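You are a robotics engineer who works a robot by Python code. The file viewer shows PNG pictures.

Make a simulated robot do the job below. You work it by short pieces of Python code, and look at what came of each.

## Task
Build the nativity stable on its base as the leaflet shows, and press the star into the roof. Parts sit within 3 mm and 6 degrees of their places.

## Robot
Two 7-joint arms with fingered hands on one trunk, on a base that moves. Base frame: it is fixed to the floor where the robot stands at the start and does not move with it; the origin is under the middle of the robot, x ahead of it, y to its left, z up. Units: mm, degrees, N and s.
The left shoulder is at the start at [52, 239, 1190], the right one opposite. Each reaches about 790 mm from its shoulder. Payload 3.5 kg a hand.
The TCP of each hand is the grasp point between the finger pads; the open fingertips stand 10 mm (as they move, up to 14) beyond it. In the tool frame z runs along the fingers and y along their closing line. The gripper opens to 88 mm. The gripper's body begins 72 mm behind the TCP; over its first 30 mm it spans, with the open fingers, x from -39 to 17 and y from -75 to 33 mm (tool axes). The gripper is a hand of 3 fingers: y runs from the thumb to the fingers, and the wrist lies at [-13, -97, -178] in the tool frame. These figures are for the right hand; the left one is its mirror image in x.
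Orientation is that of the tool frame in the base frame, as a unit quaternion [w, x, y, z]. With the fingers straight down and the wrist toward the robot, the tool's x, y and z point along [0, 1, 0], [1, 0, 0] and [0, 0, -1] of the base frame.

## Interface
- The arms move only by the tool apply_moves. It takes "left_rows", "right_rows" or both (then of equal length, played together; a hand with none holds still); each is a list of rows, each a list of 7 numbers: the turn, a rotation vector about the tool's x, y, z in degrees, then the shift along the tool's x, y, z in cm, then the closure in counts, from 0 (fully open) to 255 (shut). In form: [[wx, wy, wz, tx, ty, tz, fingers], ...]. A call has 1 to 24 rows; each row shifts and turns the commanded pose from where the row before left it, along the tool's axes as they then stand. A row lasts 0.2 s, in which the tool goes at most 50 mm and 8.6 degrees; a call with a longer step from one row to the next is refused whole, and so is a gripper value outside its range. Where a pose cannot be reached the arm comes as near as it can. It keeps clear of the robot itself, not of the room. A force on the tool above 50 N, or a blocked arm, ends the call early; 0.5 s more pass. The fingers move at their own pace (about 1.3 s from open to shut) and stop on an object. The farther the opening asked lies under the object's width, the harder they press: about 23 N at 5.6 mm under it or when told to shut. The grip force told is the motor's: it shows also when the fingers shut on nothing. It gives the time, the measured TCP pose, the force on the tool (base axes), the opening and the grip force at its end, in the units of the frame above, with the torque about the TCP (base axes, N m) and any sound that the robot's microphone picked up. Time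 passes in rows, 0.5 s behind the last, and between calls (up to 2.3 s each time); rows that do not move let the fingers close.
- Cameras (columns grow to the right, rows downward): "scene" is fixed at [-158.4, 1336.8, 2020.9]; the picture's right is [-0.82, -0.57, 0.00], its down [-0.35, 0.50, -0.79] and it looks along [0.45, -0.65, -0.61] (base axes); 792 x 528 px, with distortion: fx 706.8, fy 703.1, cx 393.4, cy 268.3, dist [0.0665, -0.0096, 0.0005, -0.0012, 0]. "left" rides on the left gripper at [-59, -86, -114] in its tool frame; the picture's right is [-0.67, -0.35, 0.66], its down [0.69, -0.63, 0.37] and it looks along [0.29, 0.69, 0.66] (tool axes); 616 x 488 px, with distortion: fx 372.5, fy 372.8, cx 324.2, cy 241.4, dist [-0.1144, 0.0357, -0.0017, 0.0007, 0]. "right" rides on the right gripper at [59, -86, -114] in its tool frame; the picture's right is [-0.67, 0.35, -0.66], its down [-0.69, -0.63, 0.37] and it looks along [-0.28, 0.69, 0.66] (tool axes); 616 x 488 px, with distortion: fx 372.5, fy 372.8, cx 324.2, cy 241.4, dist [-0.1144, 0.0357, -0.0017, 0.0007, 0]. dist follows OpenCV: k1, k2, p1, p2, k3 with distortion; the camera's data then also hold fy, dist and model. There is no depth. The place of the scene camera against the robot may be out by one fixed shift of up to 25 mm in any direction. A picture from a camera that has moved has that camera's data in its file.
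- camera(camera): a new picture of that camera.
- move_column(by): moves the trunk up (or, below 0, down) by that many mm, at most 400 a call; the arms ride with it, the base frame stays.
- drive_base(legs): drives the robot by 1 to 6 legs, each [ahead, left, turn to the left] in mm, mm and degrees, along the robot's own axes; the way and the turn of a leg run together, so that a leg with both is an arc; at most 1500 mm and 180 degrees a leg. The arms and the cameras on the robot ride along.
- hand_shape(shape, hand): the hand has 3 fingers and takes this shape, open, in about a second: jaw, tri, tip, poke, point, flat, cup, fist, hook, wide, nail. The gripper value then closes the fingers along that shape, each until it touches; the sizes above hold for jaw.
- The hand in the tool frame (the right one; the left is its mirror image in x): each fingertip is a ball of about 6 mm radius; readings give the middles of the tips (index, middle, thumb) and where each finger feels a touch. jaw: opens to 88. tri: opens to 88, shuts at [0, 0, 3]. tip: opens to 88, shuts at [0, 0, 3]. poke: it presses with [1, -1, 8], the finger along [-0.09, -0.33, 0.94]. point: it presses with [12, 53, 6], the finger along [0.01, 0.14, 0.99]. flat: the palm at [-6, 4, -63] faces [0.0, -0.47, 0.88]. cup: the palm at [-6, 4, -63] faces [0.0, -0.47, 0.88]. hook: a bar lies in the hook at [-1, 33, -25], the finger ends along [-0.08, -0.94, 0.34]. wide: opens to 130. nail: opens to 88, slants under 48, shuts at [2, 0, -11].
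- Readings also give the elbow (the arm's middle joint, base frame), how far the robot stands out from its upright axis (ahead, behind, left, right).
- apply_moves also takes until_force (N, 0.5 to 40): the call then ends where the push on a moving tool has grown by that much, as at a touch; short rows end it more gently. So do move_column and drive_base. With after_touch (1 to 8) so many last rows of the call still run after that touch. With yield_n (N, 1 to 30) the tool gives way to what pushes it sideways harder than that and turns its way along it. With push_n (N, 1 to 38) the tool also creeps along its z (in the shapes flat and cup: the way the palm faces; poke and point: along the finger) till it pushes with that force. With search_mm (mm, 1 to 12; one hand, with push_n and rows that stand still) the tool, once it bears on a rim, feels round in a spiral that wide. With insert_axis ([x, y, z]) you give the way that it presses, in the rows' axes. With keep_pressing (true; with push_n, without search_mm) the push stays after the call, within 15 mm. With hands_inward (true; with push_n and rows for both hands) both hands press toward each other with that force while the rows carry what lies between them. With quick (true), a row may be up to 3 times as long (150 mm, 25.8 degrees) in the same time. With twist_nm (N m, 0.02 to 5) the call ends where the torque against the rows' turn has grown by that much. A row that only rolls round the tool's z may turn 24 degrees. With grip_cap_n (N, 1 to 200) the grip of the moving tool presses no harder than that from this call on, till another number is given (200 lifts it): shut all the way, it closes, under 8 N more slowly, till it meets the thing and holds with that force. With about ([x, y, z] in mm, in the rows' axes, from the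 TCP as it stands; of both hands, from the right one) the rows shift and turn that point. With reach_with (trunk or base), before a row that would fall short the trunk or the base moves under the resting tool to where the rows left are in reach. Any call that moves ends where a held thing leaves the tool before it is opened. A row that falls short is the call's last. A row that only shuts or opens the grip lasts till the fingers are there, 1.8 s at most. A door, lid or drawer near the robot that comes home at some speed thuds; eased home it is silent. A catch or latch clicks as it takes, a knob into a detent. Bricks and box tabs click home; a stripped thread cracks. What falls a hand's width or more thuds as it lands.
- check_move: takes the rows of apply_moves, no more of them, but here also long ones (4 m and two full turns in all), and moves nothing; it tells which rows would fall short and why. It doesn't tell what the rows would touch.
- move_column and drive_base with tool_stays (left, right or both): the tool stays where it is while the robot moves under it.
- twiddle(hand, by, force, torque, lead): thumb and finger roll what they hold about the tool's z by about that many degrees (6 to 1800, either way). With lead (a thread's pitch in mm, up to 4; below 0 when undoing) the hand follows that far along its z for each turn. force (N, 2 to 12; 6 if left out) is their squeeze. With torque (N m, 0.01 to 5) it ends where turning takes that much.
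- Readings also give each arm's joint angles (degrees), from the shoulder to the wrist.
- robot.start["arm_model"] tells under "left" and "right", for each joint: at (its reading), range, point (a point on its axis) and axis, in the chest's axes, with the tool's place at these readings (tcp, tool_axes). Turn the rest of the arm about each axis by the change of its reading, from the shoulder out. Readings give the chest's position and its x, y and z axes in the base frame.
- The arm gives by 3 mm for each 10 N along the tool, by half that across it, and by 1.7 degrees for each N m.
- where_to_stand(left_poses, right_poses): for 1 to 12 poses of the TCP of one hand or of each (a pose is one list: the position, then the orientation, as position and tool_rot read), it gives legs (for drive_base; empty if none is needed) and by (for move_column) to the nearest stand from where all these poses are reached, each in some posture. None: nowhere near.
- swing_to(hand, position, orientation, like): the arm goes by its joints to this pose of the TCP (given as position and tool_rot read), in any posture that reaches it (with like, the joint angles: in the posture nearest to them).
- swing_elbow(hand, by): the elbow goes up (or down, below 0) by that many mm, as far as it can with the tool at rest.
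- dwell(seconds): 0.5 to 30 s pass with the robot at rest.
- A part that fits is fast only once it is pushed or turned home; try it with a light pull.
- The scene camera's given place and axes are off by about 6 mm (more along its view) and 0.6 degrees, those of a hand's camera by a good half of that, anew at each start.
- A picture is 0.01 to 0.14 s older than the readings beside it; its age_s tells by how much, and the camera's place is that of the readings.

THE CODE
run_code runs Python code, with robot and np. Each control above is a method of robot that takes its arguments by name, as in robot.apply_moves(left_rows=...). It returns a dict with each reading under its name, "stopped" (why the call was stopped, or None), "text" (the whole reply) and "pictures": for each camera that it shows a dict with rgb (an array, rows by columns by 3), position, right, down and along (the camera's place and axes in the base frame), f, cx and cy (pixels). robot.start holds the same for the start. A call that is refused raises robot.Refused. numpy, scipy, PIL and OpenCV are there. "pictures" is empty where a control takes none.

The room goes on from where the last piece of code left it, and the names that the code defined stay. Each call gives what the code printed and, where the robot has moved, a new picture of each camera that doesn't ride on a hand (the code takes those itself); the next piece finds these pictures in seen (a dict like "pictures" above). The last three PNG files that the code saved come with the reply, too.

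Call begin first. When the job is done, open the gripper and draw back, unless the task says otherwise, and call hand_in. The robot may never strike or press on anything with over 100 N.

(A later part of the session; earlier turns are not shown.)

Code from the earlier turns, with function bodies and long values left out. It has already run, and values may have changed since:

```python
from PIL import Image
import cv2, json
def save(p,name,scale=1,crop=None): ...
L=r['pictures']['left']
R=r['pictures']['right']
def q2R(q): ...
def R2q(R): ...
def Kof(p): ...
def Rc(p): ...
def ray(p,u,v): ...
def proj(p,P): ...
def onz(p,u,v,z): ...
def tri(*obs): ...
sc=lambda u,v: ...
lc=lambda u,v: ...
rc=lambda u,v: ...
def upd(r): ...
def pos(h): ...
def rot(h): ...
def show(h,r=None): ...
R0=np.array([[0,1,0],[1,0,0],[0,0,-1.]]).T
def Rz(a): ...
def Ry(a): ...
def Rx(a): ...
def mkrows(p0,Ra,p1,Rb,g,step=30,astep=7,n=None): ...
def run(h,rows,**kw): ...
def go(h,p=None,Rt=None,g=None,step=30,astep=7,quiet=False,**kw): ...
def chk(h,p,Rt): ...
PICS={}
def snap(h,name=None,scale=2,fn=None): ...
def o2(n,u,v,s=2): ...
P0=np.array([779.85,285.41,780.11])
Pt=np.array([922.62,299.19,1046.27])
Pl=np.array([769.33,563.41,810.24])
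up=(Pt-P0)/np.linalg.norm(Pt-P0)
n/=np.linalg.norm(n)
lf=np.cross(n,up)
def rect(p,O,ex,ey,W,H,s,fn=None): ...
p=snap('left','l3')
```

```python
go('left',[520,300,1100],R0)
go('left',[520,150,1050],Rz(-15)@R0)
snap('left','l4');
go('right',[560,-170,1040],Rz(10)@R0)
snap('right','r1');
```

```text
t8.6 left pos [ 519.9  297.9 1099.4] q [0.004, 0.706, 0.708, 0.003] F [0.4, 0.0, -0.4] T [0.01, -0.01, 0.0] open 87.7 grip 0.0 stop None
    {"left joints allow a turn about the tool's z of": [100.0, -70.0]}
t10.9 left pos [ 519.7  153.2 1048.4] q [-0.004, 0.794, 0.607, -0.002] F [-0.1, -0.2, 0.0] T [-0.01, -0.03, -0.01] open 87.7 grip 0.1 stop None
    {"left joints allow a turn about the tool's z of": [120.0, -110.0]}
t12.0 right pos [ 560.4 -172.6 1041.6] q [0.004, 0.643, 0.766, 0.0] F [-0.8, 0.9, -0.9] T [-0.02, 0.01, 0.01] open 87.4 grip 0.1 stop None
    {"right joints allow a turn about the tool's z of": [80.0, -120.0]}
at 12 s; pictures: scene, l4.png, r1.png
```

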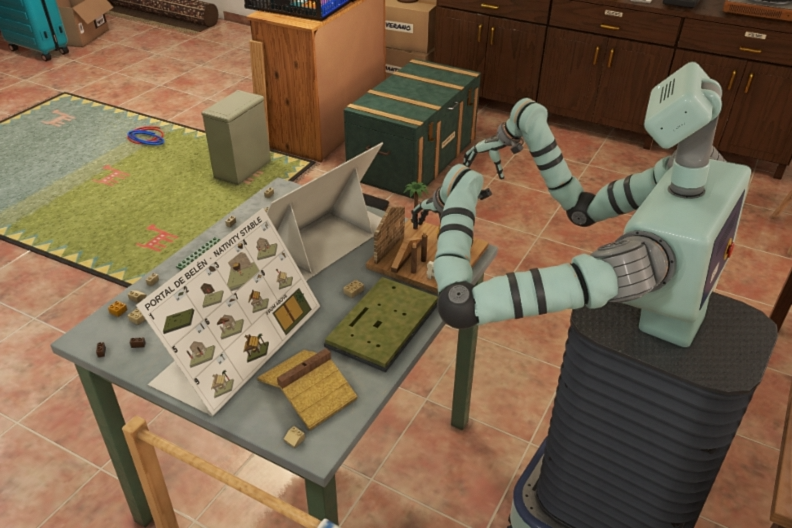

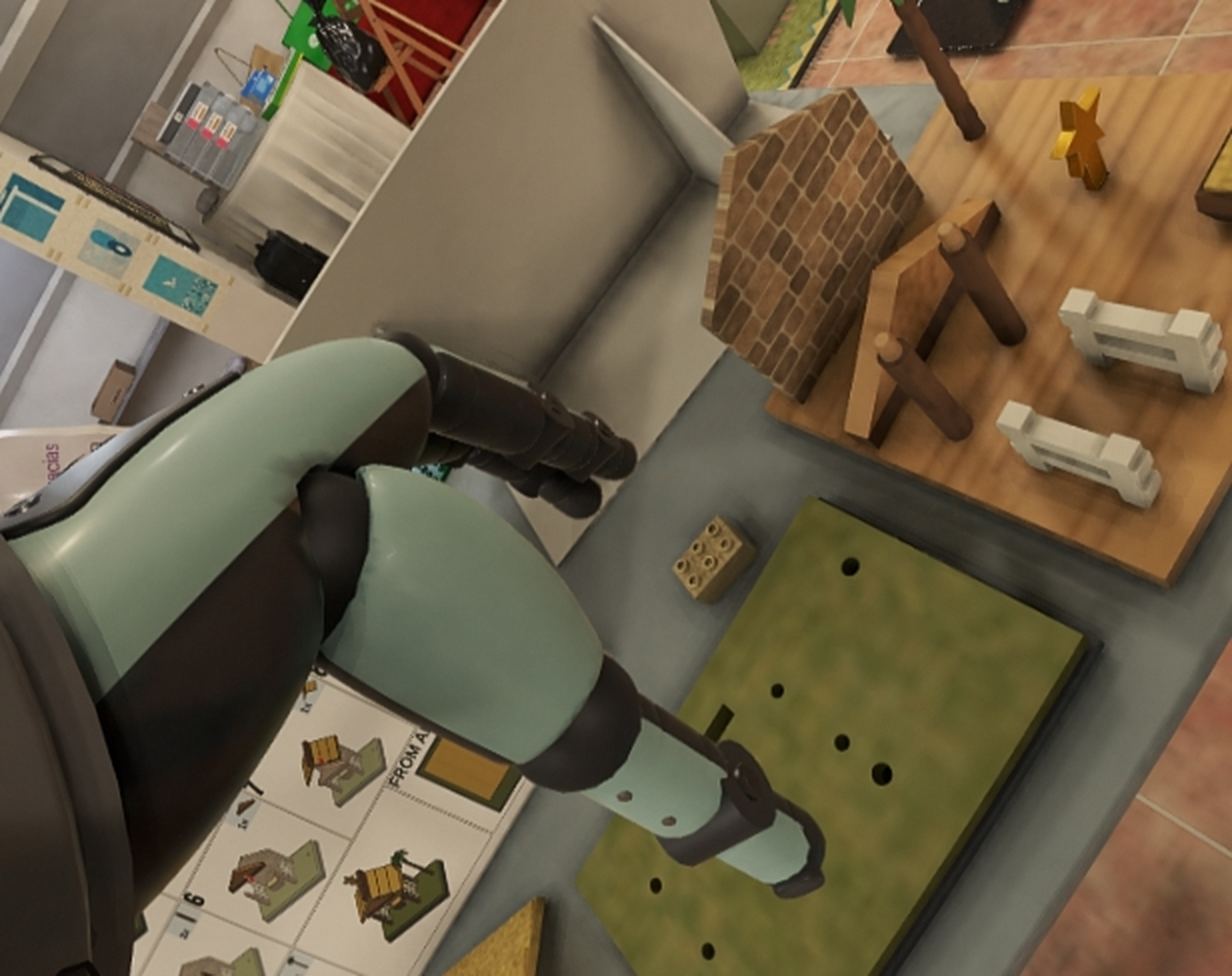

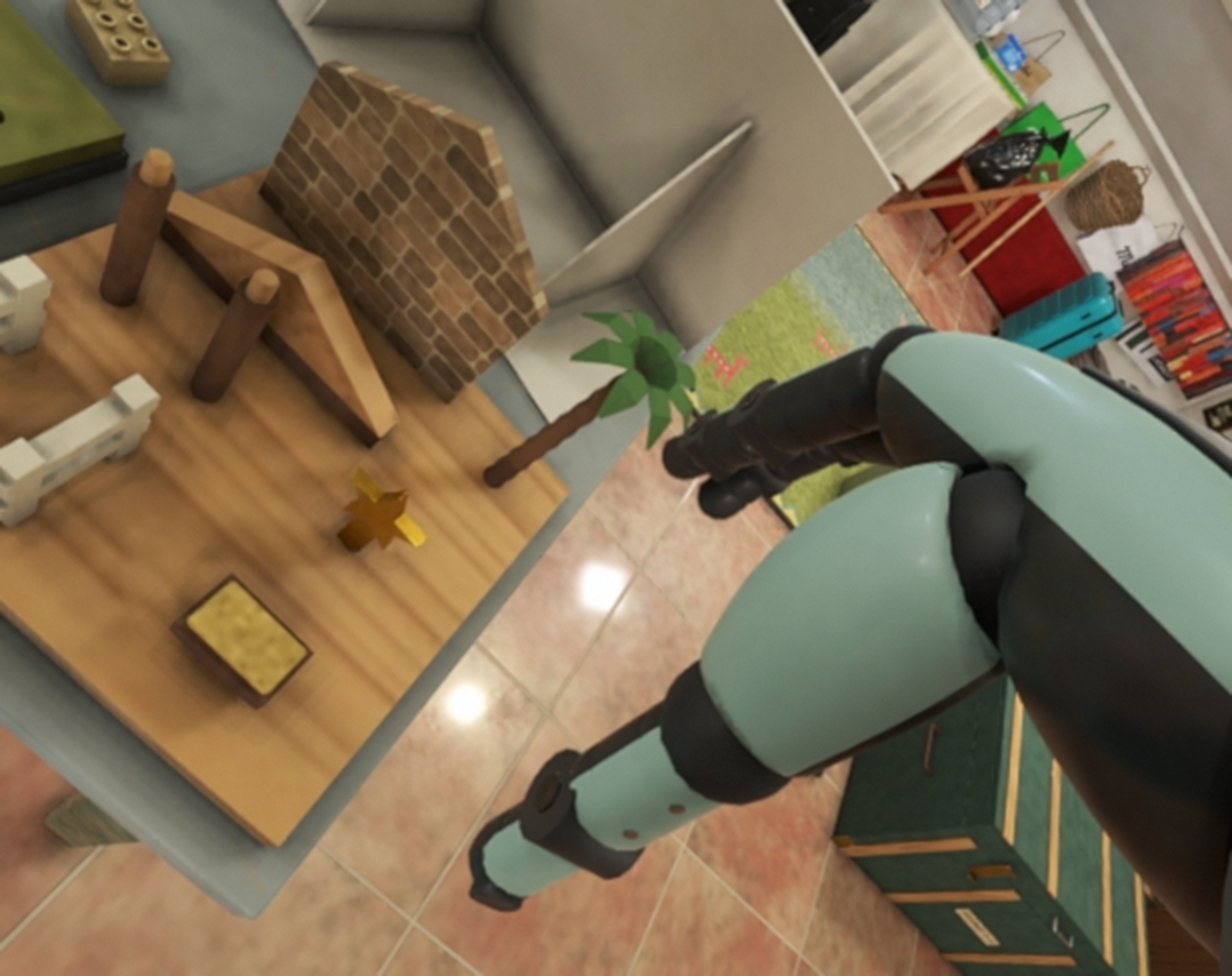

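```python
T=lambda name,*a: print(name,*tri(*[o2(*x) for x in a]))
T('post1',('l4',886,343),('r1',158,161),('R',138,238))
T('post2',('l4',948,232),('r1',264,280),('R',253,332))
T('wall apex front',('l4',725,157),('r1',481,137),('R',421,164))
T('wall l sh front',('l4',709,329),('r1',321,66),('R',265,106))
T('wall r sh front',('l4',843,92),('r1',537,313),('R',488,318))
T('wall l bot front',('l4',803,404),('r1',260,190),('R',214,223))
T('wall r bot front',('l4',924,192),('r1',448,403),('R',417,398))
T('gable apex front',('l4',892,280),('r1',297,278),('R',271,309))
T('gable r bot',('l4',1000,218),('r1',371,447),('R',360,450))
T('star top',('l4',1061,103),('r1',405,491),('R',401,494))
T('palm base',('l4',974,132),('r1',495,477),('R',468,457))
T('palm top',('r1',655,358),('R',603,348))
T('fence2 far',('l4',1079,298),('r1',135,392),('R',157,446))
T('fence2 near',('l4',1190,323),('r1',16,458),('R',74,523))
T('fence1 far',('l4',1016,414),('r1',20,271),('R',35,356))
T('manger c',('r1',232,576),('R',265,588))
T('manger c',('r1',312,654),('R',343,642))
T('manger c',('r1',260,708),('R',308,693))
T('manger c',('r1',173,628),('R',225,636))
T('tray c',('r1',275,843),('R',338,800))
T('tray c',('r1',569,493),('R',535,463))
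T('table c',('r1',250,912),('R',322,857))
T('card top corner',('r1',895,190),('R',803,168))
T('card rib top',('r1',750,123),('R',663,105))
print(onz(*o2('l4',1140,797),780),onz(*o2('l4',1035,955),780))
q=R2q(R0)
print(robot.where_to_stand(right_poses=[[760,-10,900]+q,[760,-140,930]+q,[560,-130,830]+q,[550,340,880]+q,[650,280,1000]+q,[650,280,900]+q,[600,280,1060]+q,[630,130,930]+q],left_poses=[[600,520,850]+R2q(Rz(-20)@R0),[600,280,1000]+R2q(Rz(-90)@R0)])['text'])
```

```text
post1 [637.99  38.6  896.35] [0.88 0.75 1.54]
post2 [644.3  -20.42 895.31] [0.57 0.96 1.51]
wall apex front [757.63  -9.99 940.75] [1.95 2.26 0.71]
wall l sh front [744.36  68.2  899.45] [0.79 2.07 2.82]
wall r sh front [759.92 -87.41 898.57] [1.18 0.51 1.  ]
wall l bot front [742.31  67.05 803.84] [1.44 0.2  1.49]
wall r bot front [756.18 -91.21 803.54] [0.52 0.36 0.85]
gable apex front [690.06  -6.98 854.46] [1.25 2.56 1.61]
gable r bot [700.11 -88.32 796.74] [1.35 0.96 2.16]
star top [ 657.1  -119.86  861.23] [0.06 0.94 0.94]
palm base [ 753.44 -142.52  798.73] [0.79 0.82 1.51]
palm top [ 770.8  -142.52  933.99] [0.76 0.76]
fence2 far [593.25 -25.94 854.18] [0.25 1.36 1.17]
fence2 near [545.61 -29.27 853.26] [0.49 1.46 1.03]
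fence1 far [587.22  33.82 854.78] [0.09 0.91 0.96]
manger c [ 589.27 -103.42  819.52] [1.1 1.1]
manger c [ 595.   -151.26  815.54] [1.14 1.14]
manger c [ 564.85 -154.28  810.58] [1.29 1.29]
manger c [ 560.92 -105.66  810.41] [1.99 1.99]
tray c [ 535.52 -201.78  798.6 ] [1.13 1.13]
tray c [ 797.39 -182.14  793.72] [0.12 0.12]
table c [ 517.2  -224.48  754.4 ] [1.3 1.3]
card top corner [ 890.86 -148.59 1042.21] [1.1 1.1]
card rib top [932.85 -64.81 981.21] [0.25 0.25]
[475.72 141.6  780.  ] [469.41 223.51 780.  ]
legs: [[150.0, 150.0, 0.0], [0.0, 0.0, 15.0]]
by: 0.0
at 12 s; pictures: scene
```

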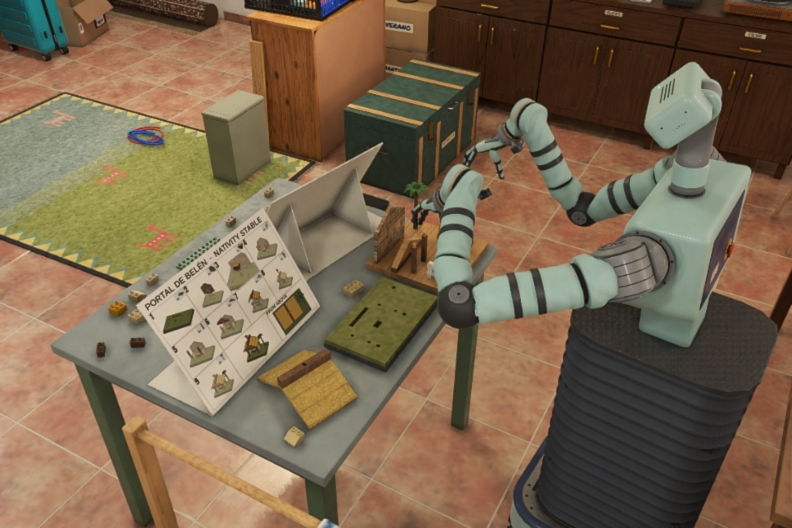

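```python
go('left',[440,280,1100],R0)
go('right',[470,-170,1100],R0)
r=upd(robot.drive_base(legs=[[0,200,0],[110,0,0],[0,0,5]]))
print(r['text'])
```

```text
t13.7 left pos [ 438.3  281.7 1098.3] q [0.003, 0.708, 0.706, -0.001] F [0.3, 0.5, -0.4] T [0.02, -0.01, -0.01] open 87.7 grip 0.1 stop None
    {"left joints allow a turn about the tool's z of": [100.0, -50.0]}
t15.5 right pos [ 470.2 -169.9 1101.9] q [-0.002, 0.709, 0.705, -0.002] F [-0.4, -0.6, 0.3] T [-0.01, 0.01, 0.01] open 87.8 grip 0.0 stop None
    {"right joints allow a turn about the tool's z of": [90.0, -110.0]}
clock: 18.7
left_position: [521.8, 515.0, 1099.5]
left_tool_rot: [0.001, 0.676, 0.737, 0.0]
left_ft_force: [0.3, 0.3, 0.4]
left_ft_torque: [0.02, 0.0, 0.0]
left_opening: 87.7
left_grip_force: 0.1
left_shape: jaw
left_fingertips: [[-4.7, 49.3, 2.2], [8.6, 50.0, 2.7], [0.1, -49.7, 0.9]]
left_joint angles: [50.3, 83.4, -22.8, 129.7, 102.5, -102.0, 88.4]
left_elbow: [239.6, 728.1, 1198.7]
right_position: [591.4, 70.2, 1100.8]
right_tool_rot: [-0.003, 0.677, 0.736, -0.001]
right_ft_force: [0.3, 0.2, 0.0]
right_ft_torque: [-0.02, -0.02, 0.01]
right_opening: 87.8
right_grip_force: 0.1
right_shape: jaw
right_fingertips: [[5.0, 48.9, 1.8], [-9.4, 49.2, 3.5], [0.6, -50.6, 1.2]]
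right_joint angles: [60.1, 44.9, -22.3, 123.3, 112.6, -152.1, 120.5]
right_elbow: [443.4, -169.4, 1101.8]
trunk travel left (down, up): [-265.0, 190.0]
robot x, y, heading: [107.8, 196.3, 5.1]
stands out: [533.0, 241.0, 584.0, 470.0]
chest position: [111.7, 198.0, 1187.8]
chest axes: [[0.9913, 0.0883, -0.0981], [-0.0887, 0.9961, 0.0001], [0.0978, 0.0086, 0.9952]]
at 19 s; pictures: scene
```

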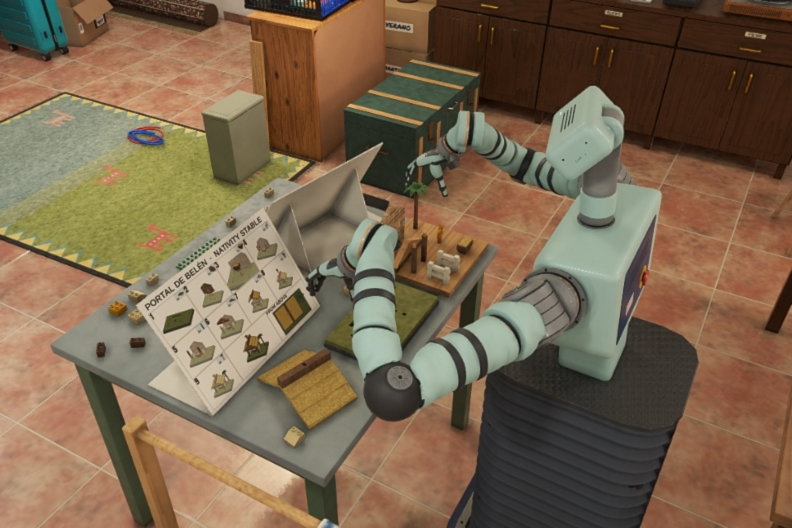

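```python
views=[([570,190,1000],5),([590,220,920],5),([640,220,930],40),([540,250,930],-25),([560,260,880],5)]
for i,(p_,yaw) in enumerate(views):
    go('right',p_,Rz(yaw)@R0)
    upd(robot.dwell(seconds=0.5))
    snap('right',f'cr{i}')
def sheet(names,fn,scale=1,cols=3):
    ims=[PICS[n]['rgb'] if isinstance(n,str) else n for n in names]
    while len(ims)%cols: ims.append(np.zeros_like(ims[0]))
    im=np.vstack([np.hstack(ims[i:i+cols]) for i in range(0,len(ims),cols)])
    save(im,fn,scale)
sheet([f'cr{i}' for i in range(5)],'a.png')
```

```text
t20.5 right pos [570.8 190.5 999.4] q [-0.002, 0.675, 0.738, 0.001] F [0.1, 0.8, -0.5] T [0.0, -0.02, 0.03] open 87.8 grip 0.1 stop None
    {"right joints allow a turn about the tool's z of": [30.0, -160.0]}
t21.9 right pos [590.2 219.7 920.3] q [0.002, 0.677, 0.736, -0.003] F [-1.0, -0.2, -0.4] T [0.0, -0.01, -0.02] open 87.8 grip 0.0 stop None
    {"right joints allow a turn about the tool's z of": [30.0, -310.0]}
t24.1 right pos [641.6 219.  932. ] q [-0.002, 0.421, 0.907, 0.003] F [-0.2, -0.2, 0.4] T [0.02, 0.01, -0.01] open 87.8 grip 0.1 stop None
    {"right joints allow a turn about the tool's z of": [80.0, -110.0]}
t27.8 right pos [538.6 250.4 929.4] q [0.0, 0.843, 0.538, 0.001] F [1.1, 0.1, -0.1] T [0.0, 0.0, -0.03] open 87.8 grip 0.1 stop None
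    {"right joints allow a turn about the tool's z of": [0.0, -100.0]}
t29.8 right pos [559.  257.6 877.1] q [0.002, 0.676, 0.737, -0.002] F [0.2, 0.4, -0.4] T [-0.03, 0.01, 0.0] open 87.8 grip 0.1 stop None
    {"right joints allow a turn about the tool's z of": [40.0, -70.0]}
at 30 s; pictures: scene, cr3.png, cr4.png, a.png
```

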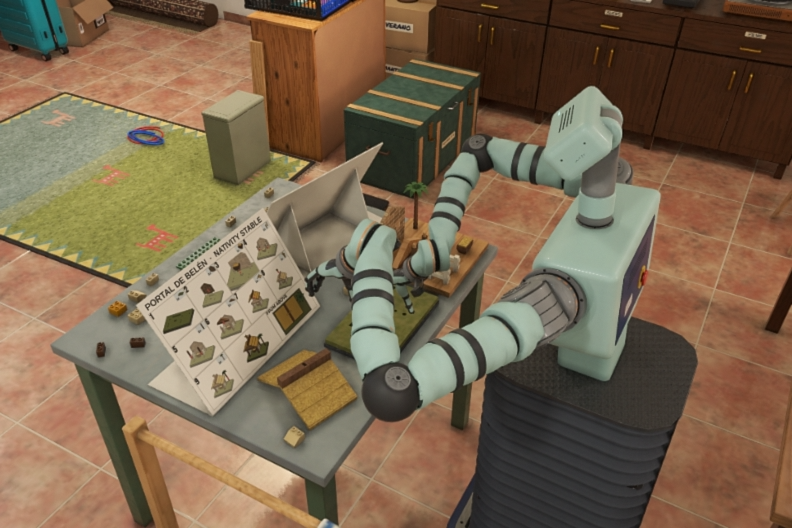

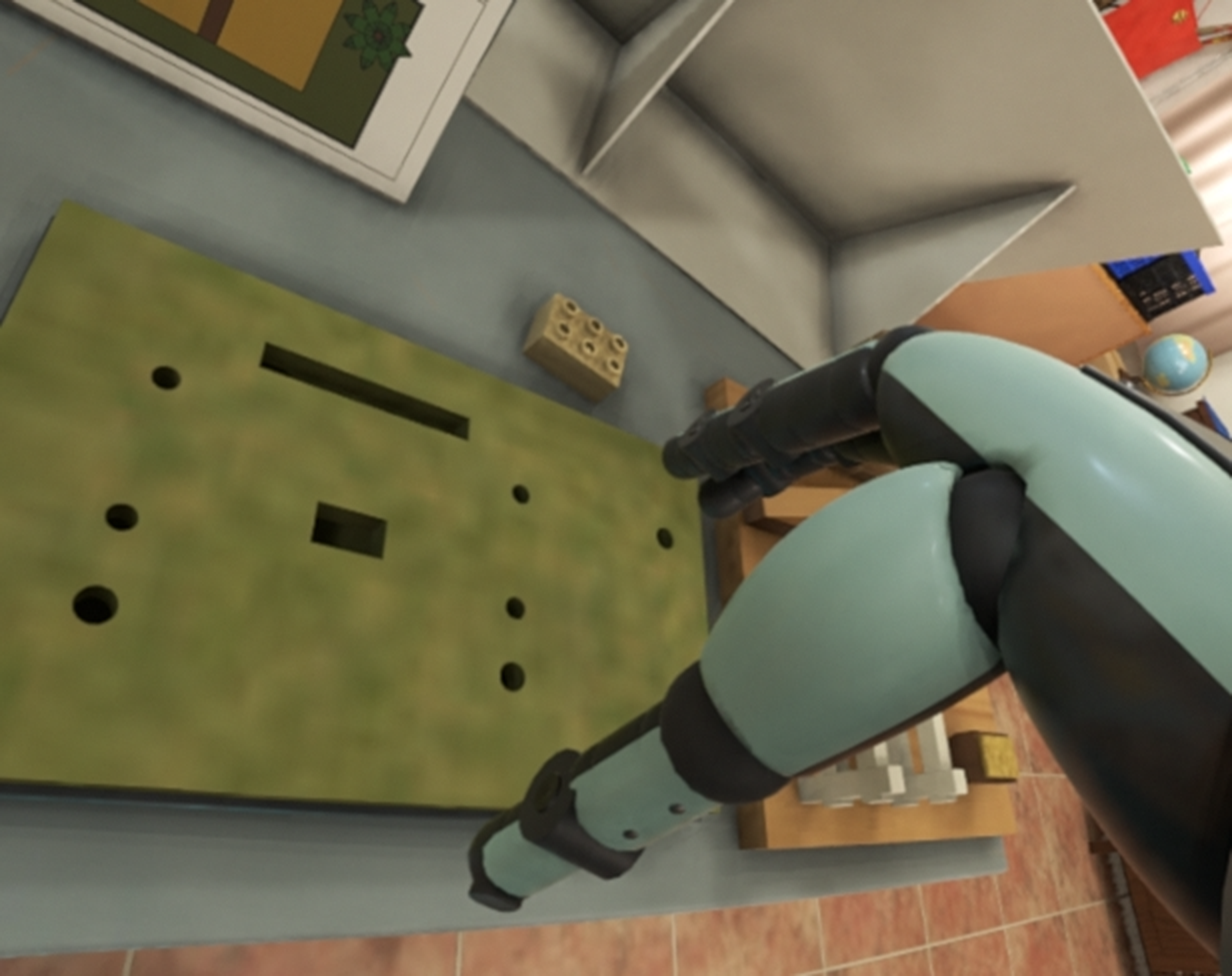

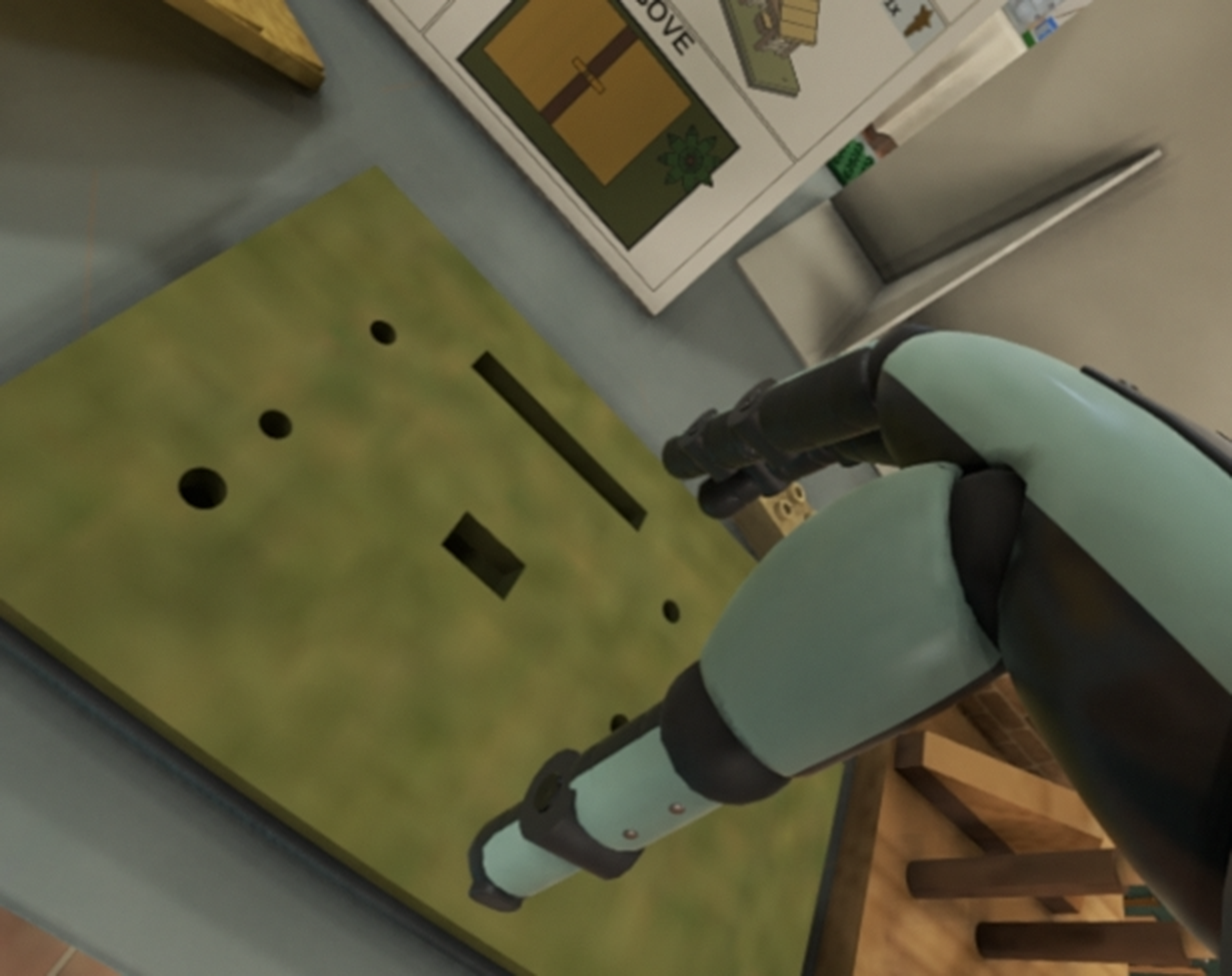

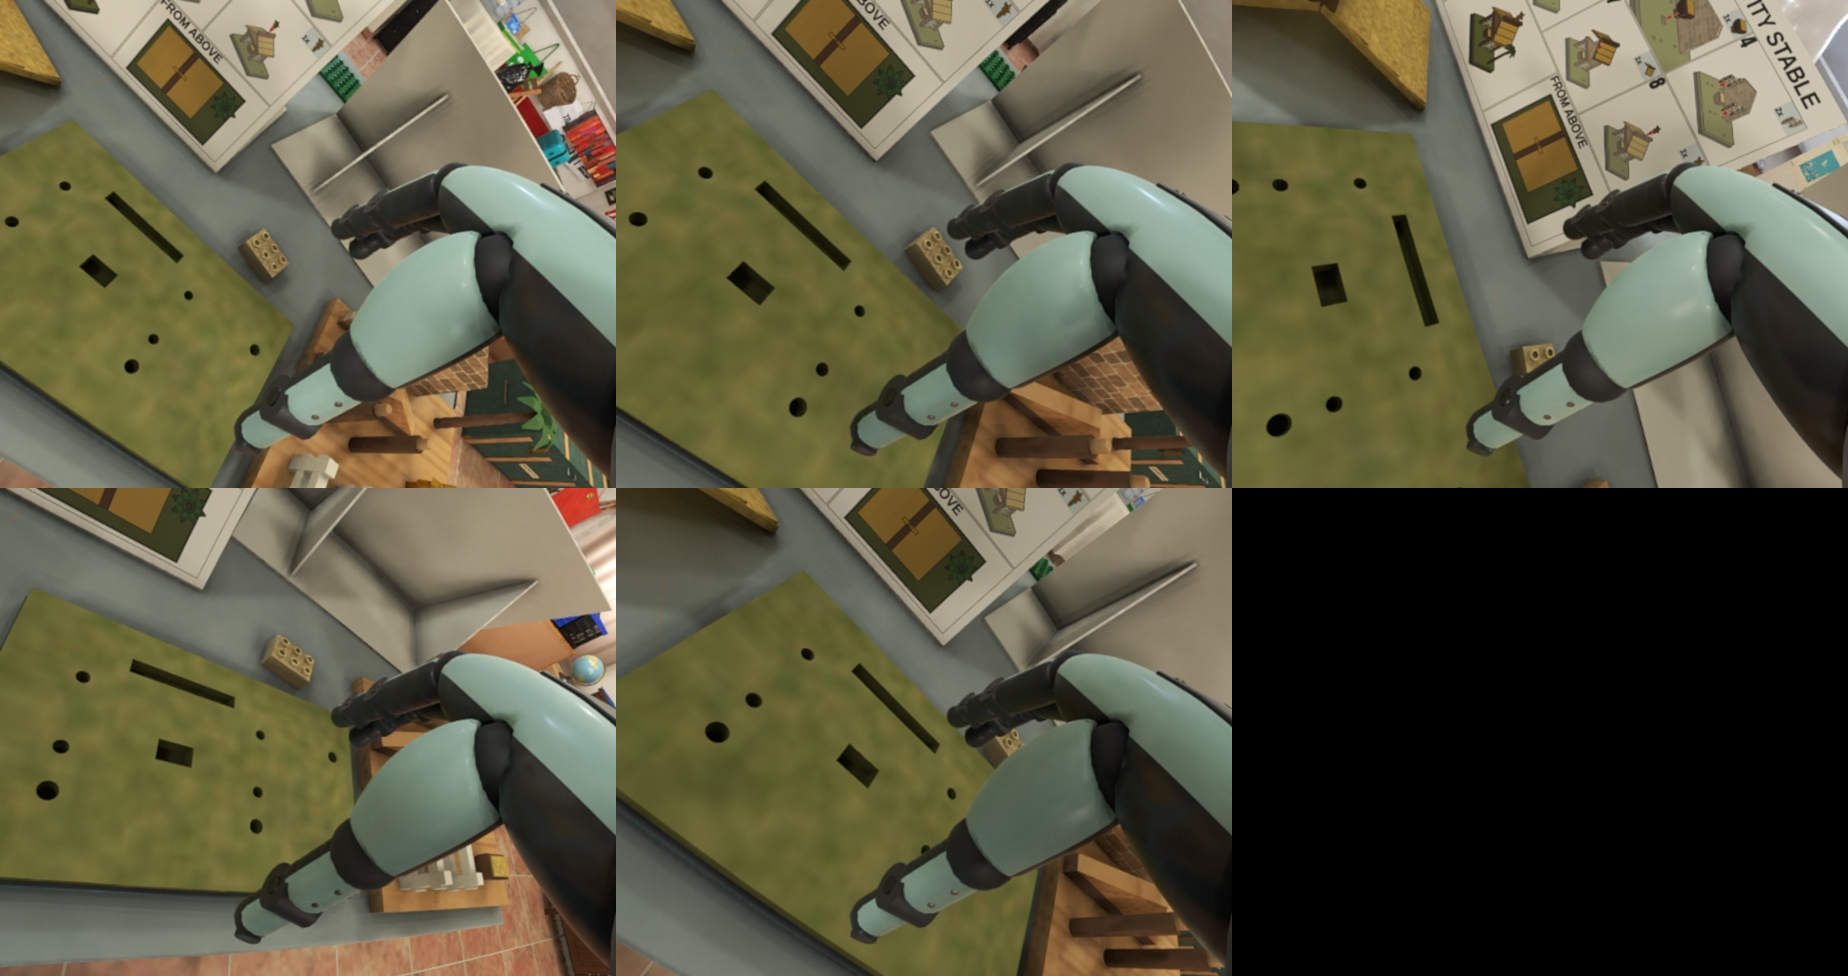

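```python
views=[([560,240,930],Rz(5)@Ry(20)),([600,250,930],Rz(5)@Ry(-15)),([580,280,940],Rz(5)@Rx(18)),([610,230,950],Rz(20)@Rx(-18)),([640,270,980],Rz(55)@Ry(10))]
for i,(p_,RR) in enumerate(views):
    go('right',p_,RR@R0)
    upd(robot.dwell(seconds=0.5))
    snap('right',f'cr{i+5}')
go('right',[560,200,1050],Rz(5)@R0)
go('right',[520,-60,1080],Rz(5)@R0)
views=[([560,360,1000],Rz(5)),([570,340,920],Rz(5)),([620,350,930],Rz(-35)),([530,310,930],Rz(25)),([550,320,930],Rz(5)@Ry(20)),([590,310,940],Rz(5)@Ry(-15)),([580,300,950],Rz(0)@Rx(-15)),([620,330,960],Rz(-20)@Rx(15)),([640,300,980],Rz(-60))]
for i,(p_,RR) in enumerate(views):
    go('left',p_,RR@R0)
    upd(robot.dwell(seconds=0.5))
    snap('left',f'cl{i}')
sheet([f'cr{i}' for i in range(5,10)],'a.png')
sheet([f'cl{i}' for i in range(9)],'b.png')
```

```text
t31.3 right pos [561.3 238.4 930.8] q [-0.121, 0.664, 0.726, -0.131] F [0.1, -0.4, -0.1] T [0.02, 0.03, -0.02] open 87.8 grip 0.1 stop None
    {"right joints allow a turn about the tool's z of": [80.0, -140.0]}
t33.3 right pos [600.7 251.5 931.9] q [0.09, 0.67, 0.731, 0.097] F [0.3, -0.1, 0.3] T [0.03, -0.02, 0.01] open 87.8 grip 0.1 stop None
    {"right joints allow a turn about the tool's z of": [20.0, -190.0]}
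t35.1 right pos [579.9 279.2 939.5] q [-0.113, 0.666, 0.729, 0.106] F [0.5, -0.3, 0.1] T [0.03, 0.0, 0.02] open 87.8 grip 0.1 stop None
    {"right joints allow a turn about the tool's z of": [40.0, -310.0]}
t37.2 right pos [611.3 230.2 950.6] q [0.126, 0.565, 0.81, -0.09] F [0.1, -0.2, 0.3] T [0.04, 0.01, -0.01] open 87.8 grip 0.0 stop None
    {"right joints allow a turn about the tool's z of": [60.0, -150.0]}
t39.2 right pos [638.1 271.3 978.7] q [-0.024, 0.299, 0.95, -0.081] F [-0.4, -0.2, -0.1] T [-0.01, 0.03, -0.02] open 87.8 grip 0.0 stop None
    {"right joints allow a turn about the tool's z of": [110.0, -70.0]}
t41.8 right pos [ 560.   198.1 1050.2] q [0.002, 0.676, 0.737, -0.002] F [-0.5, -0.2, -1.1] T [0.01, 0.0, -0.01] open 87.8 grip 0.0 stop None
    {"right joints allow a turn about the tool's z of": [80.0, -150.0]}
t44.7 right pos [ 522.5  -59.3 1080. ] q [-0.002, 0.674, 0.738, 0.0] F [0.2, 0.8, 0.0] T [-0.01, 0.02, 0.02] open 87.8 grip 0.0 stop None
    {"right joints allow a turn about the tool's z of": [60.0, -90.0]}
t47.0 left pos [ 563.2  360.2 1001.5] q [0.001, 0.676, 0.737, 0.0] F [0.2, 0.3, -0.3] T [0.03, 0.03, 0.02] open 87.7 grip 0.1 stop None
    {"left joints allow a turn about the tool's z of": [150.0, -40.0]}
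t48.6 left pos [567.6 341.  918.9] q [-0.002, 0.676, 0.737, -0.001] F [-0.4, 0.1, -0.7] T [-0.02, 0.01, -0.01] open 87.7 grip 0.1 stop None
    {"left joints allow a turn about the tool's z of": [310.0, -40.0]}
t51.2 left pos [618.9 350.3 930.1] q [0.002, 0.886, 0.463, 0.001] F [0.3, -0.9, 0.5] T [0.0, 0.0, -0.02] open 87.7 grip 0.1 stop None
    {"left joints allow a turn about the tool's z of": [260.0, -90.0]}
t54.0 left pos [531.3 310.4 929.7] q [0.001, 0.537, 0.844, 0.002] F [0.5, -0.5, -0.5] T [0.01, 0.02, 0.01] open 87.7 grip 0.2 stop None
    {"left joints allow a turn about the tool's z of": [340.0, 0.0]}
t55.9 left pos [551.5 318.4 929.5] q [-0.122, 0.664, 0.726, -0.131] F [-0.5, 0.4, 0.0] T [-0.02, -0.01, -0.01] open 87.7 grip 0.0 stop None
    {"left joints allow a turn about the tool's z of": [130.0, -80.0]}
t58.0 left pos [588.8 310.1 940.5] q [0.09, 0.671, 0.729, 0.101] F [0.3, -0.1, 0.0] T [0.01, 0.01, -0.02] open 87.7 grip 0.1 stop None
    {"left joints allow a turn about the tool's z of": [310.0, -60.0]}
t59.7 left pos [579.4 300.  951.2] q [0.092, 0.701, 0.701, -0.094] F [-0.5, 0.4, -0.1] T [0.02, -0.04, -0.03] open 87.7 grip 0.0 stop None
    {"left joints allow a turn about the tool's z of": [300.0, -50.0]}
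t61.8 left pos [621.4 330.1 959.8] q [-0.074, 0.811, 0.571, 0.108] F [-0.5, -1.2, -0.4] T [0.02, -0.02, 0.0] open 87.7 grip 0.0 stop None
    {"left joints allow a turn about the tool's z of": [150.0, -50.0]}
t64.1 left pos [639.3 298.8 979.8] q [0.001, 0.967, 0.254, -0.001] F [0.0, -1.2, 0.3] T [0.03, 0.0, -0.03] open 87.7 grip 0.2 stop None
    {"left joints allow a turn about the tool's z of": [80.0, -110.0]}
at 65 s; pictures: scene, cl8.png, a.png, b.png
```

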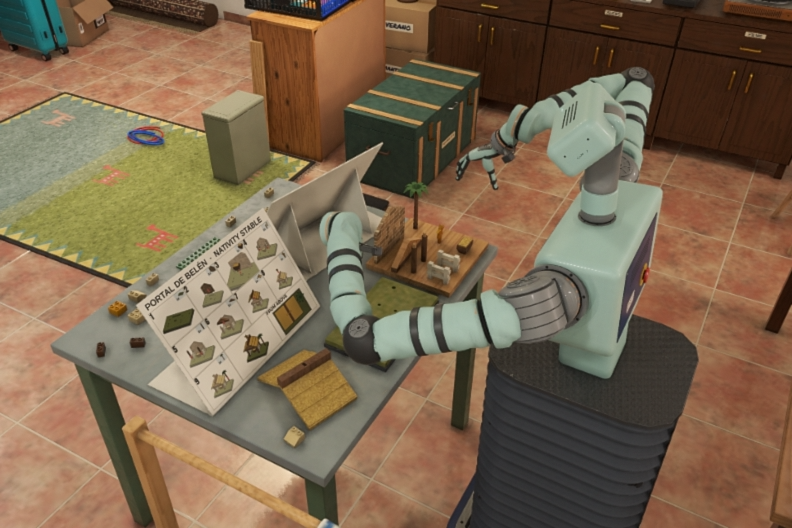

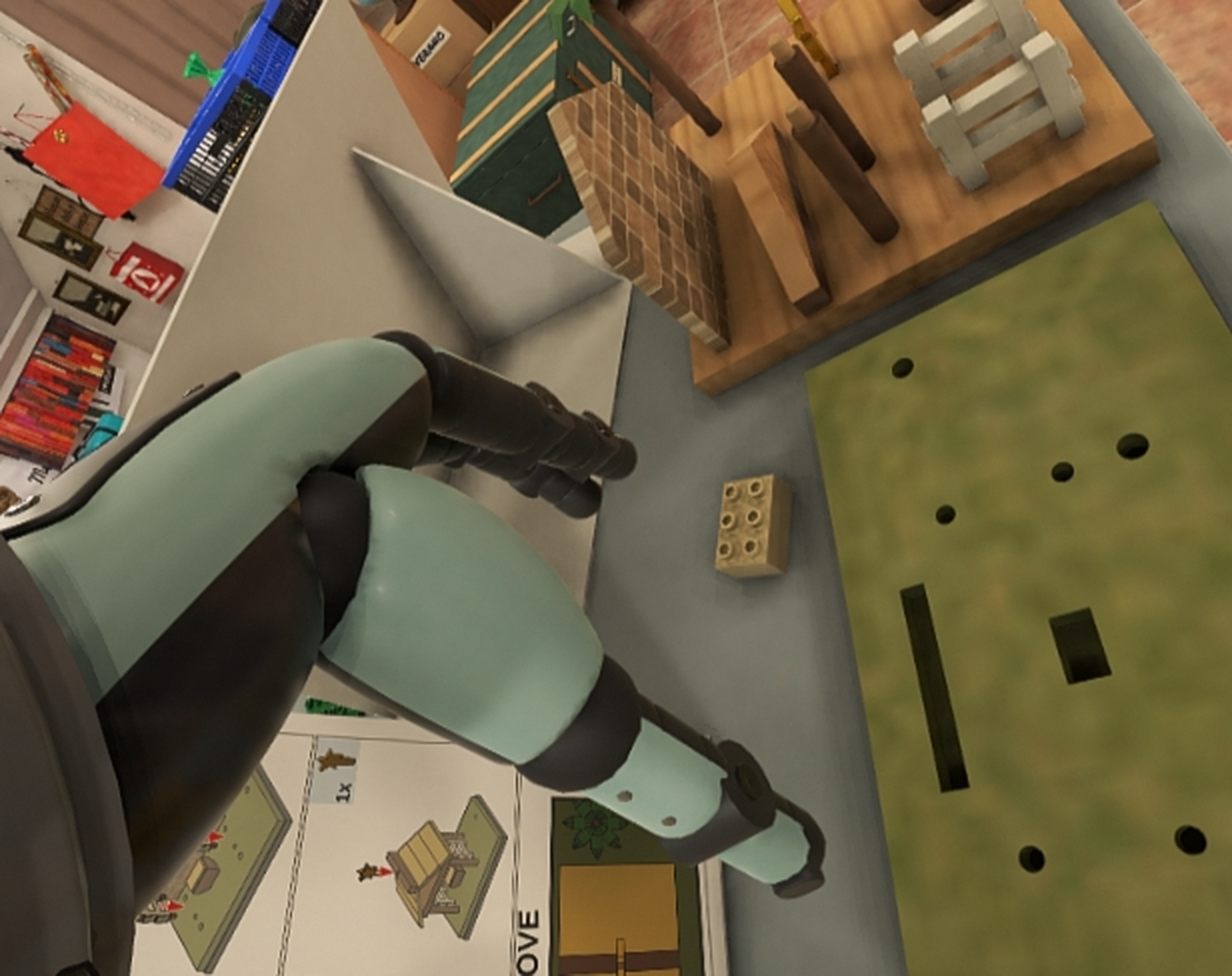

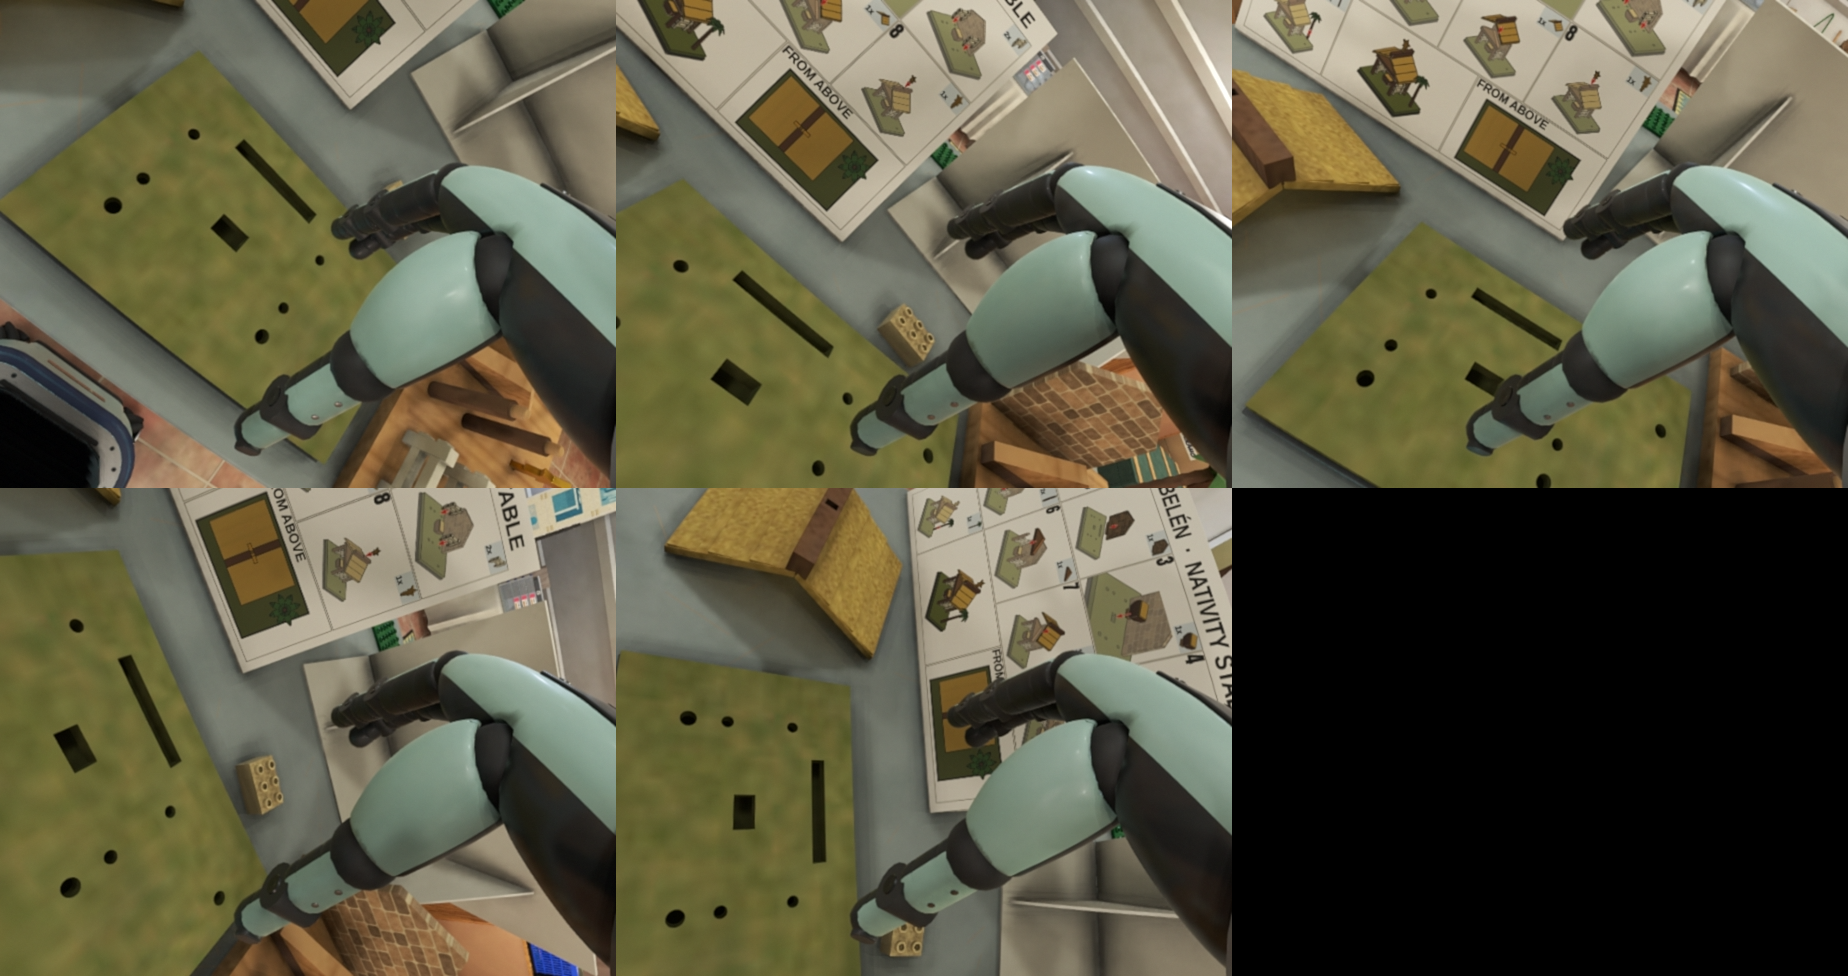

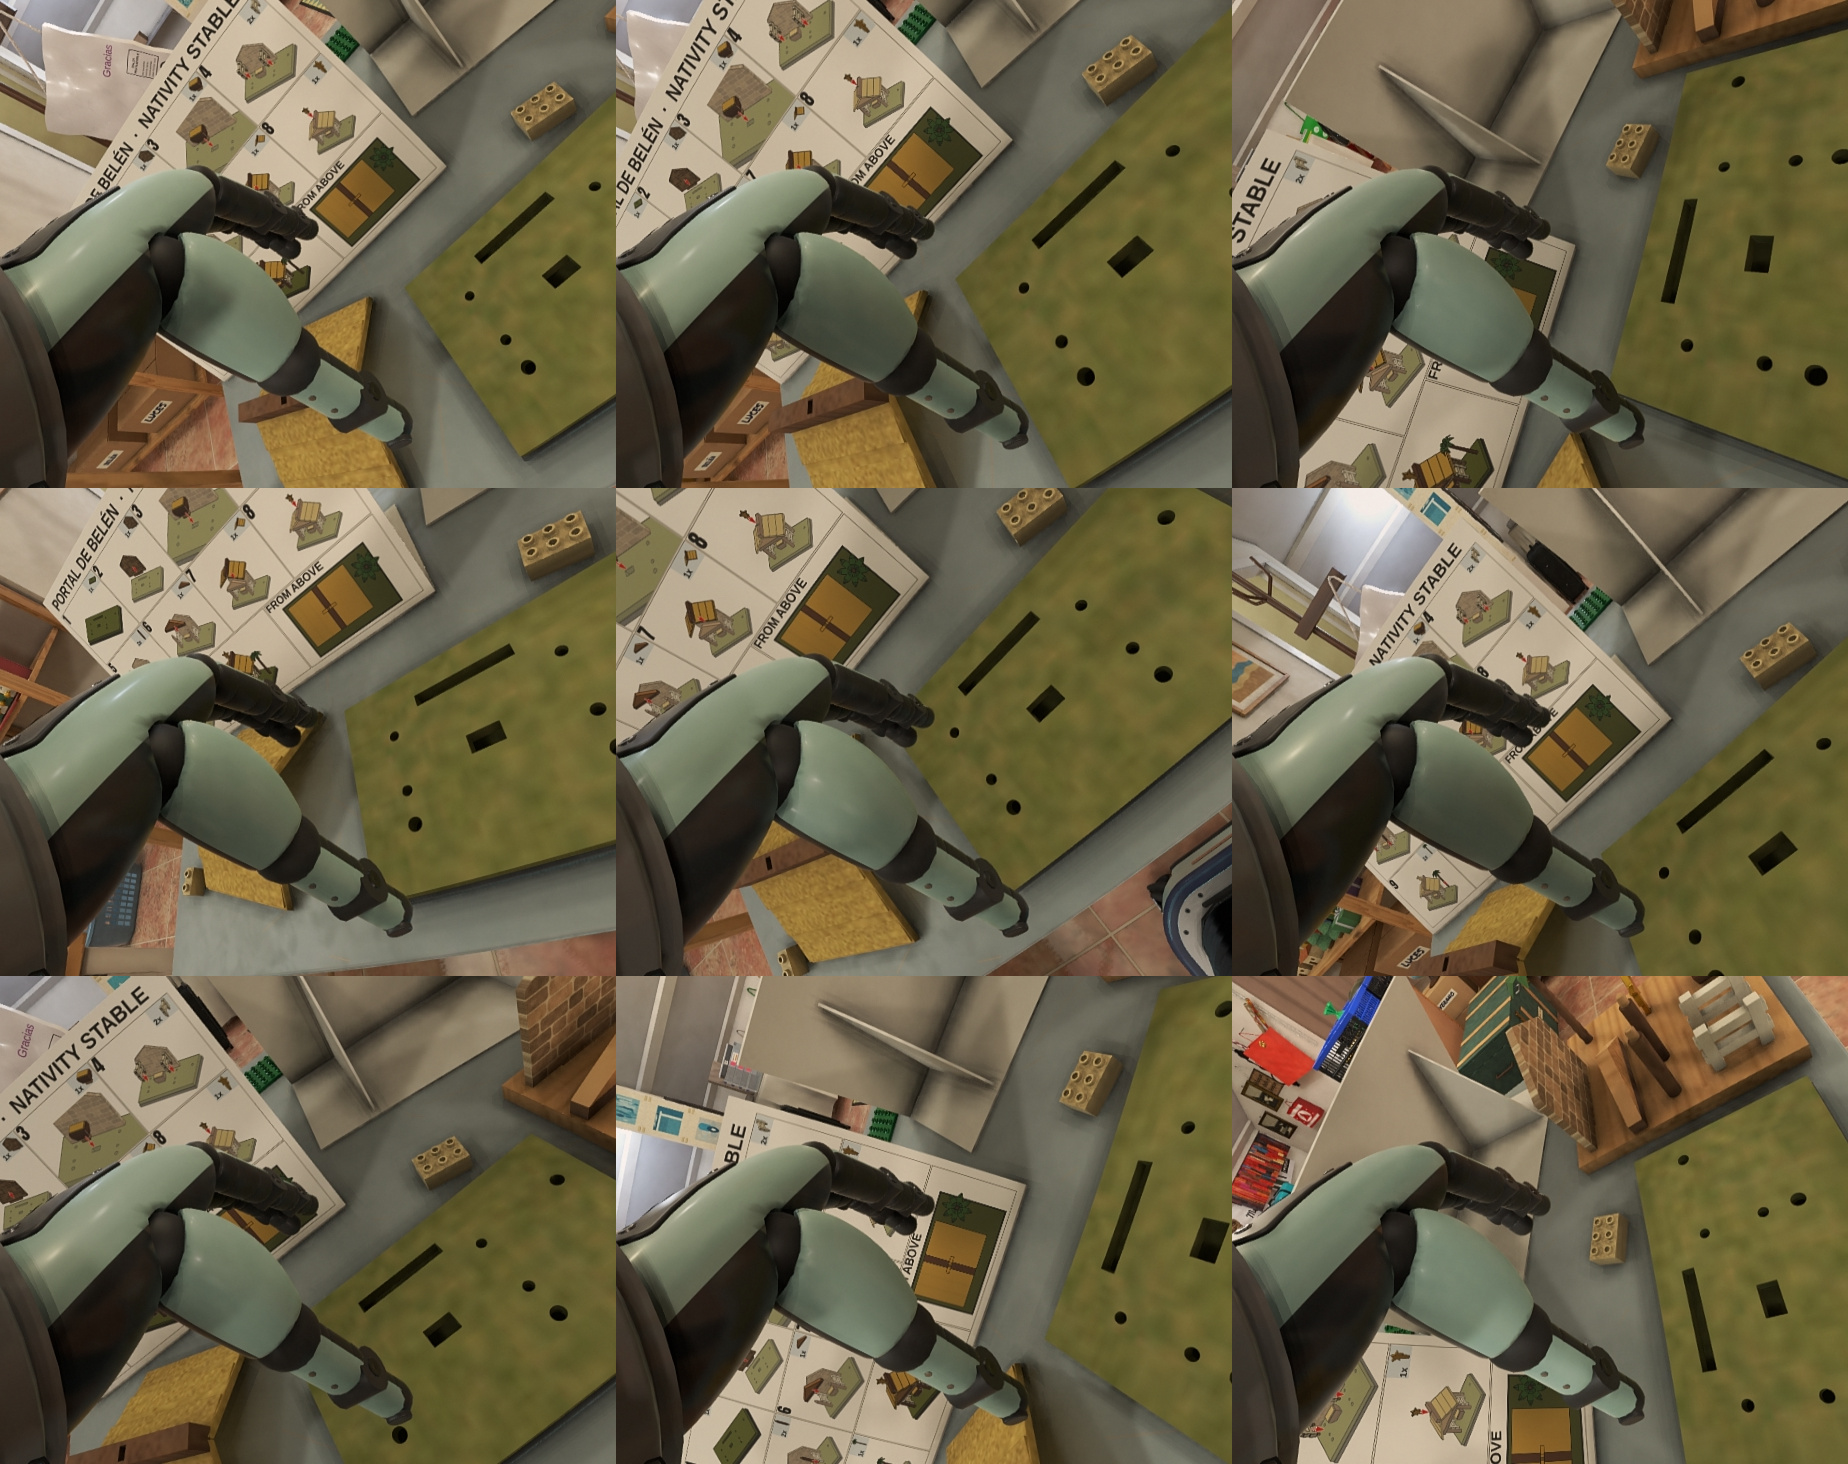

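```python
from scipy import ndimage as ndi
from scipy.optimize import least_squares
def blobs(p,z=806.5,s=5):
    O=np.array([700,420,z]);im=rect(p,O,[0,-1,0],[-1,0,0],330,200,s)
    g=im[...,1].astype(float); valid=im.sum(2)>0
    green=(im[...,1].astype(float)>im[...,2]*1.4)&(g>55)&(im[...,1]>im[...,0]*0.85)
    bg=np.median(g[green])
    dark=(g<bg*0.62)&valid
    lab,n=ndi.label(dark);out=[]
    for i,sl in enumerate(ndi.find_objects(lab)):
        m=lab==i+1
        a=m.sum()/s/s
        if a<20 or a>1200: continue
        ring=ndi.binary_dilation(m,iterations=12)&~ndi.binary_dilation(m,iterations=8)
        if green[ring].mean()<0.97: continue
        thr=(np.median(g[ring])+np.percentile(g[m],70))/2
        m2=ndi.binary_fill_holes(ndi.binary_dilation(m,iterations=6)&(g<thr))
        vv,uu=np.nonzero(m2)
        P=O+np.array([-vv.mean()/s,-uu.mean()/s,0])
        ev=np.linalg.eigvalsh(np.cov(uu,vv))/s/s
        out.append((P,m2.sum()/s/s,np.sqrt(12*ev)))
    return out
BL={n:blobs(PICS[n]) for n in [f'cr{i}' for i in range(10)]+[f'cl{i}' for i in range(9)]}
for n in ['cr3','cr9','cl4','cl6']:
    print(n)
    for b in BL[n]: print('  ',b[0],round(b[1],1),round(2*np.sqrt(b[1]/np.pi),2),b[2])
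```

```text
cr3
   [650.1  281.08 806.5 ] 869.6 33.27 [10.66 81.47]
   [642.84 133.16 806.5 ] 90.5 10.73 [9.18 9.42]
   [634.75 212.54 806.5 ] 55.1 8.37 [7.24 7.27]
   [623.17 345.61 806.5 ] 55.1 8.38 [7.16 7.36]
   [594.66 275.98 806.5 ] 369.0 21.67 [14.75 24.98]
   [586.31 208.27 806.5 ] 58.1 8.6 [7.43 7.48]
   [574.69 341.31 806.5 ] 55.2 8.38 [7.25 7.27]
   [560.17 205.93 806.5 ] 91.1 10.77 [9.28 9.38]
   [548.47 339.   806.5 ] 91.4 10.79 [9.23 9.46]
cr9
   [648.3  278.73 806.5 ] 867.6 33.24 [10.65 81.5 ]
   [633.11 210.28 806.5 ] 55.6 8.41 [7.25 7.32]
   [621.39 343.39 806.5 ] 53.4 8.25 [7.03 7.26]
   [592.98 273.78 806.5 ] 364.1 21.53 [14.64 24.83]
   [584.69 206.01 806.5 ] 55.2 8.39 [7.2  7.34]
   [573.02 339.16 806.5 ] 56.0 8.44 [7.29 7.34]
   [558.51 203.71 806.5 ] 91.1 10.77 [9.29 9.37]
   [546.92 336.84 806.5 ] 89.9 10.7 [9.24 9.29]
cl4
   [650.95 280.08 806.5 ] 864.0 33.17 [10.7  80.81]
   [643.67 133.91 806.5 ] 91.9 10.82 [9.34 9.4 ]
   [635.8  212.29 806.5 ] 55.4 8.4 [7.18 7.37]
   [624.33 343.8  806.5 ] 54.5 8.33 [7.16 7.28]
   [596.19 274.92 806.5 ] 361.7 21.46 [14.65 24.63]
   [588.01 208.06 806.5 ] 55.8 8.43 [7.27 7.35]
   [576.5  339.52 806.5 ] 56.1 8.45 [7.22 7.43]
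   [562.15 205.68 806.5 ] 90.9 10.76 [9.24 9.4 ]
   [550.54 337.15 806.5 ] 91.4 10.79 [9.27 9.42]
cl6
   [650.14 280.73 806.5 ] 856.6 33.03 [10.65 80.44]
   [643.   134.76 806.5 ] 90.9 10.76 [9.24 9.4 ]
   [635.11 213.01 806.5 ] 55.2 8.39 [7.2  7.34]
   [595.45 275.51 806.5 ] 362.3 21.48 [14.72 24.62]
   [587.31 208.79 806.5 ] 55.9 8.43 [7.27 7.35]
   [561.53 206.44 806.5 ] 91.0 10.77 [9.29 9.36]
at 65 s; pictures: none, as the robot has not moved
```

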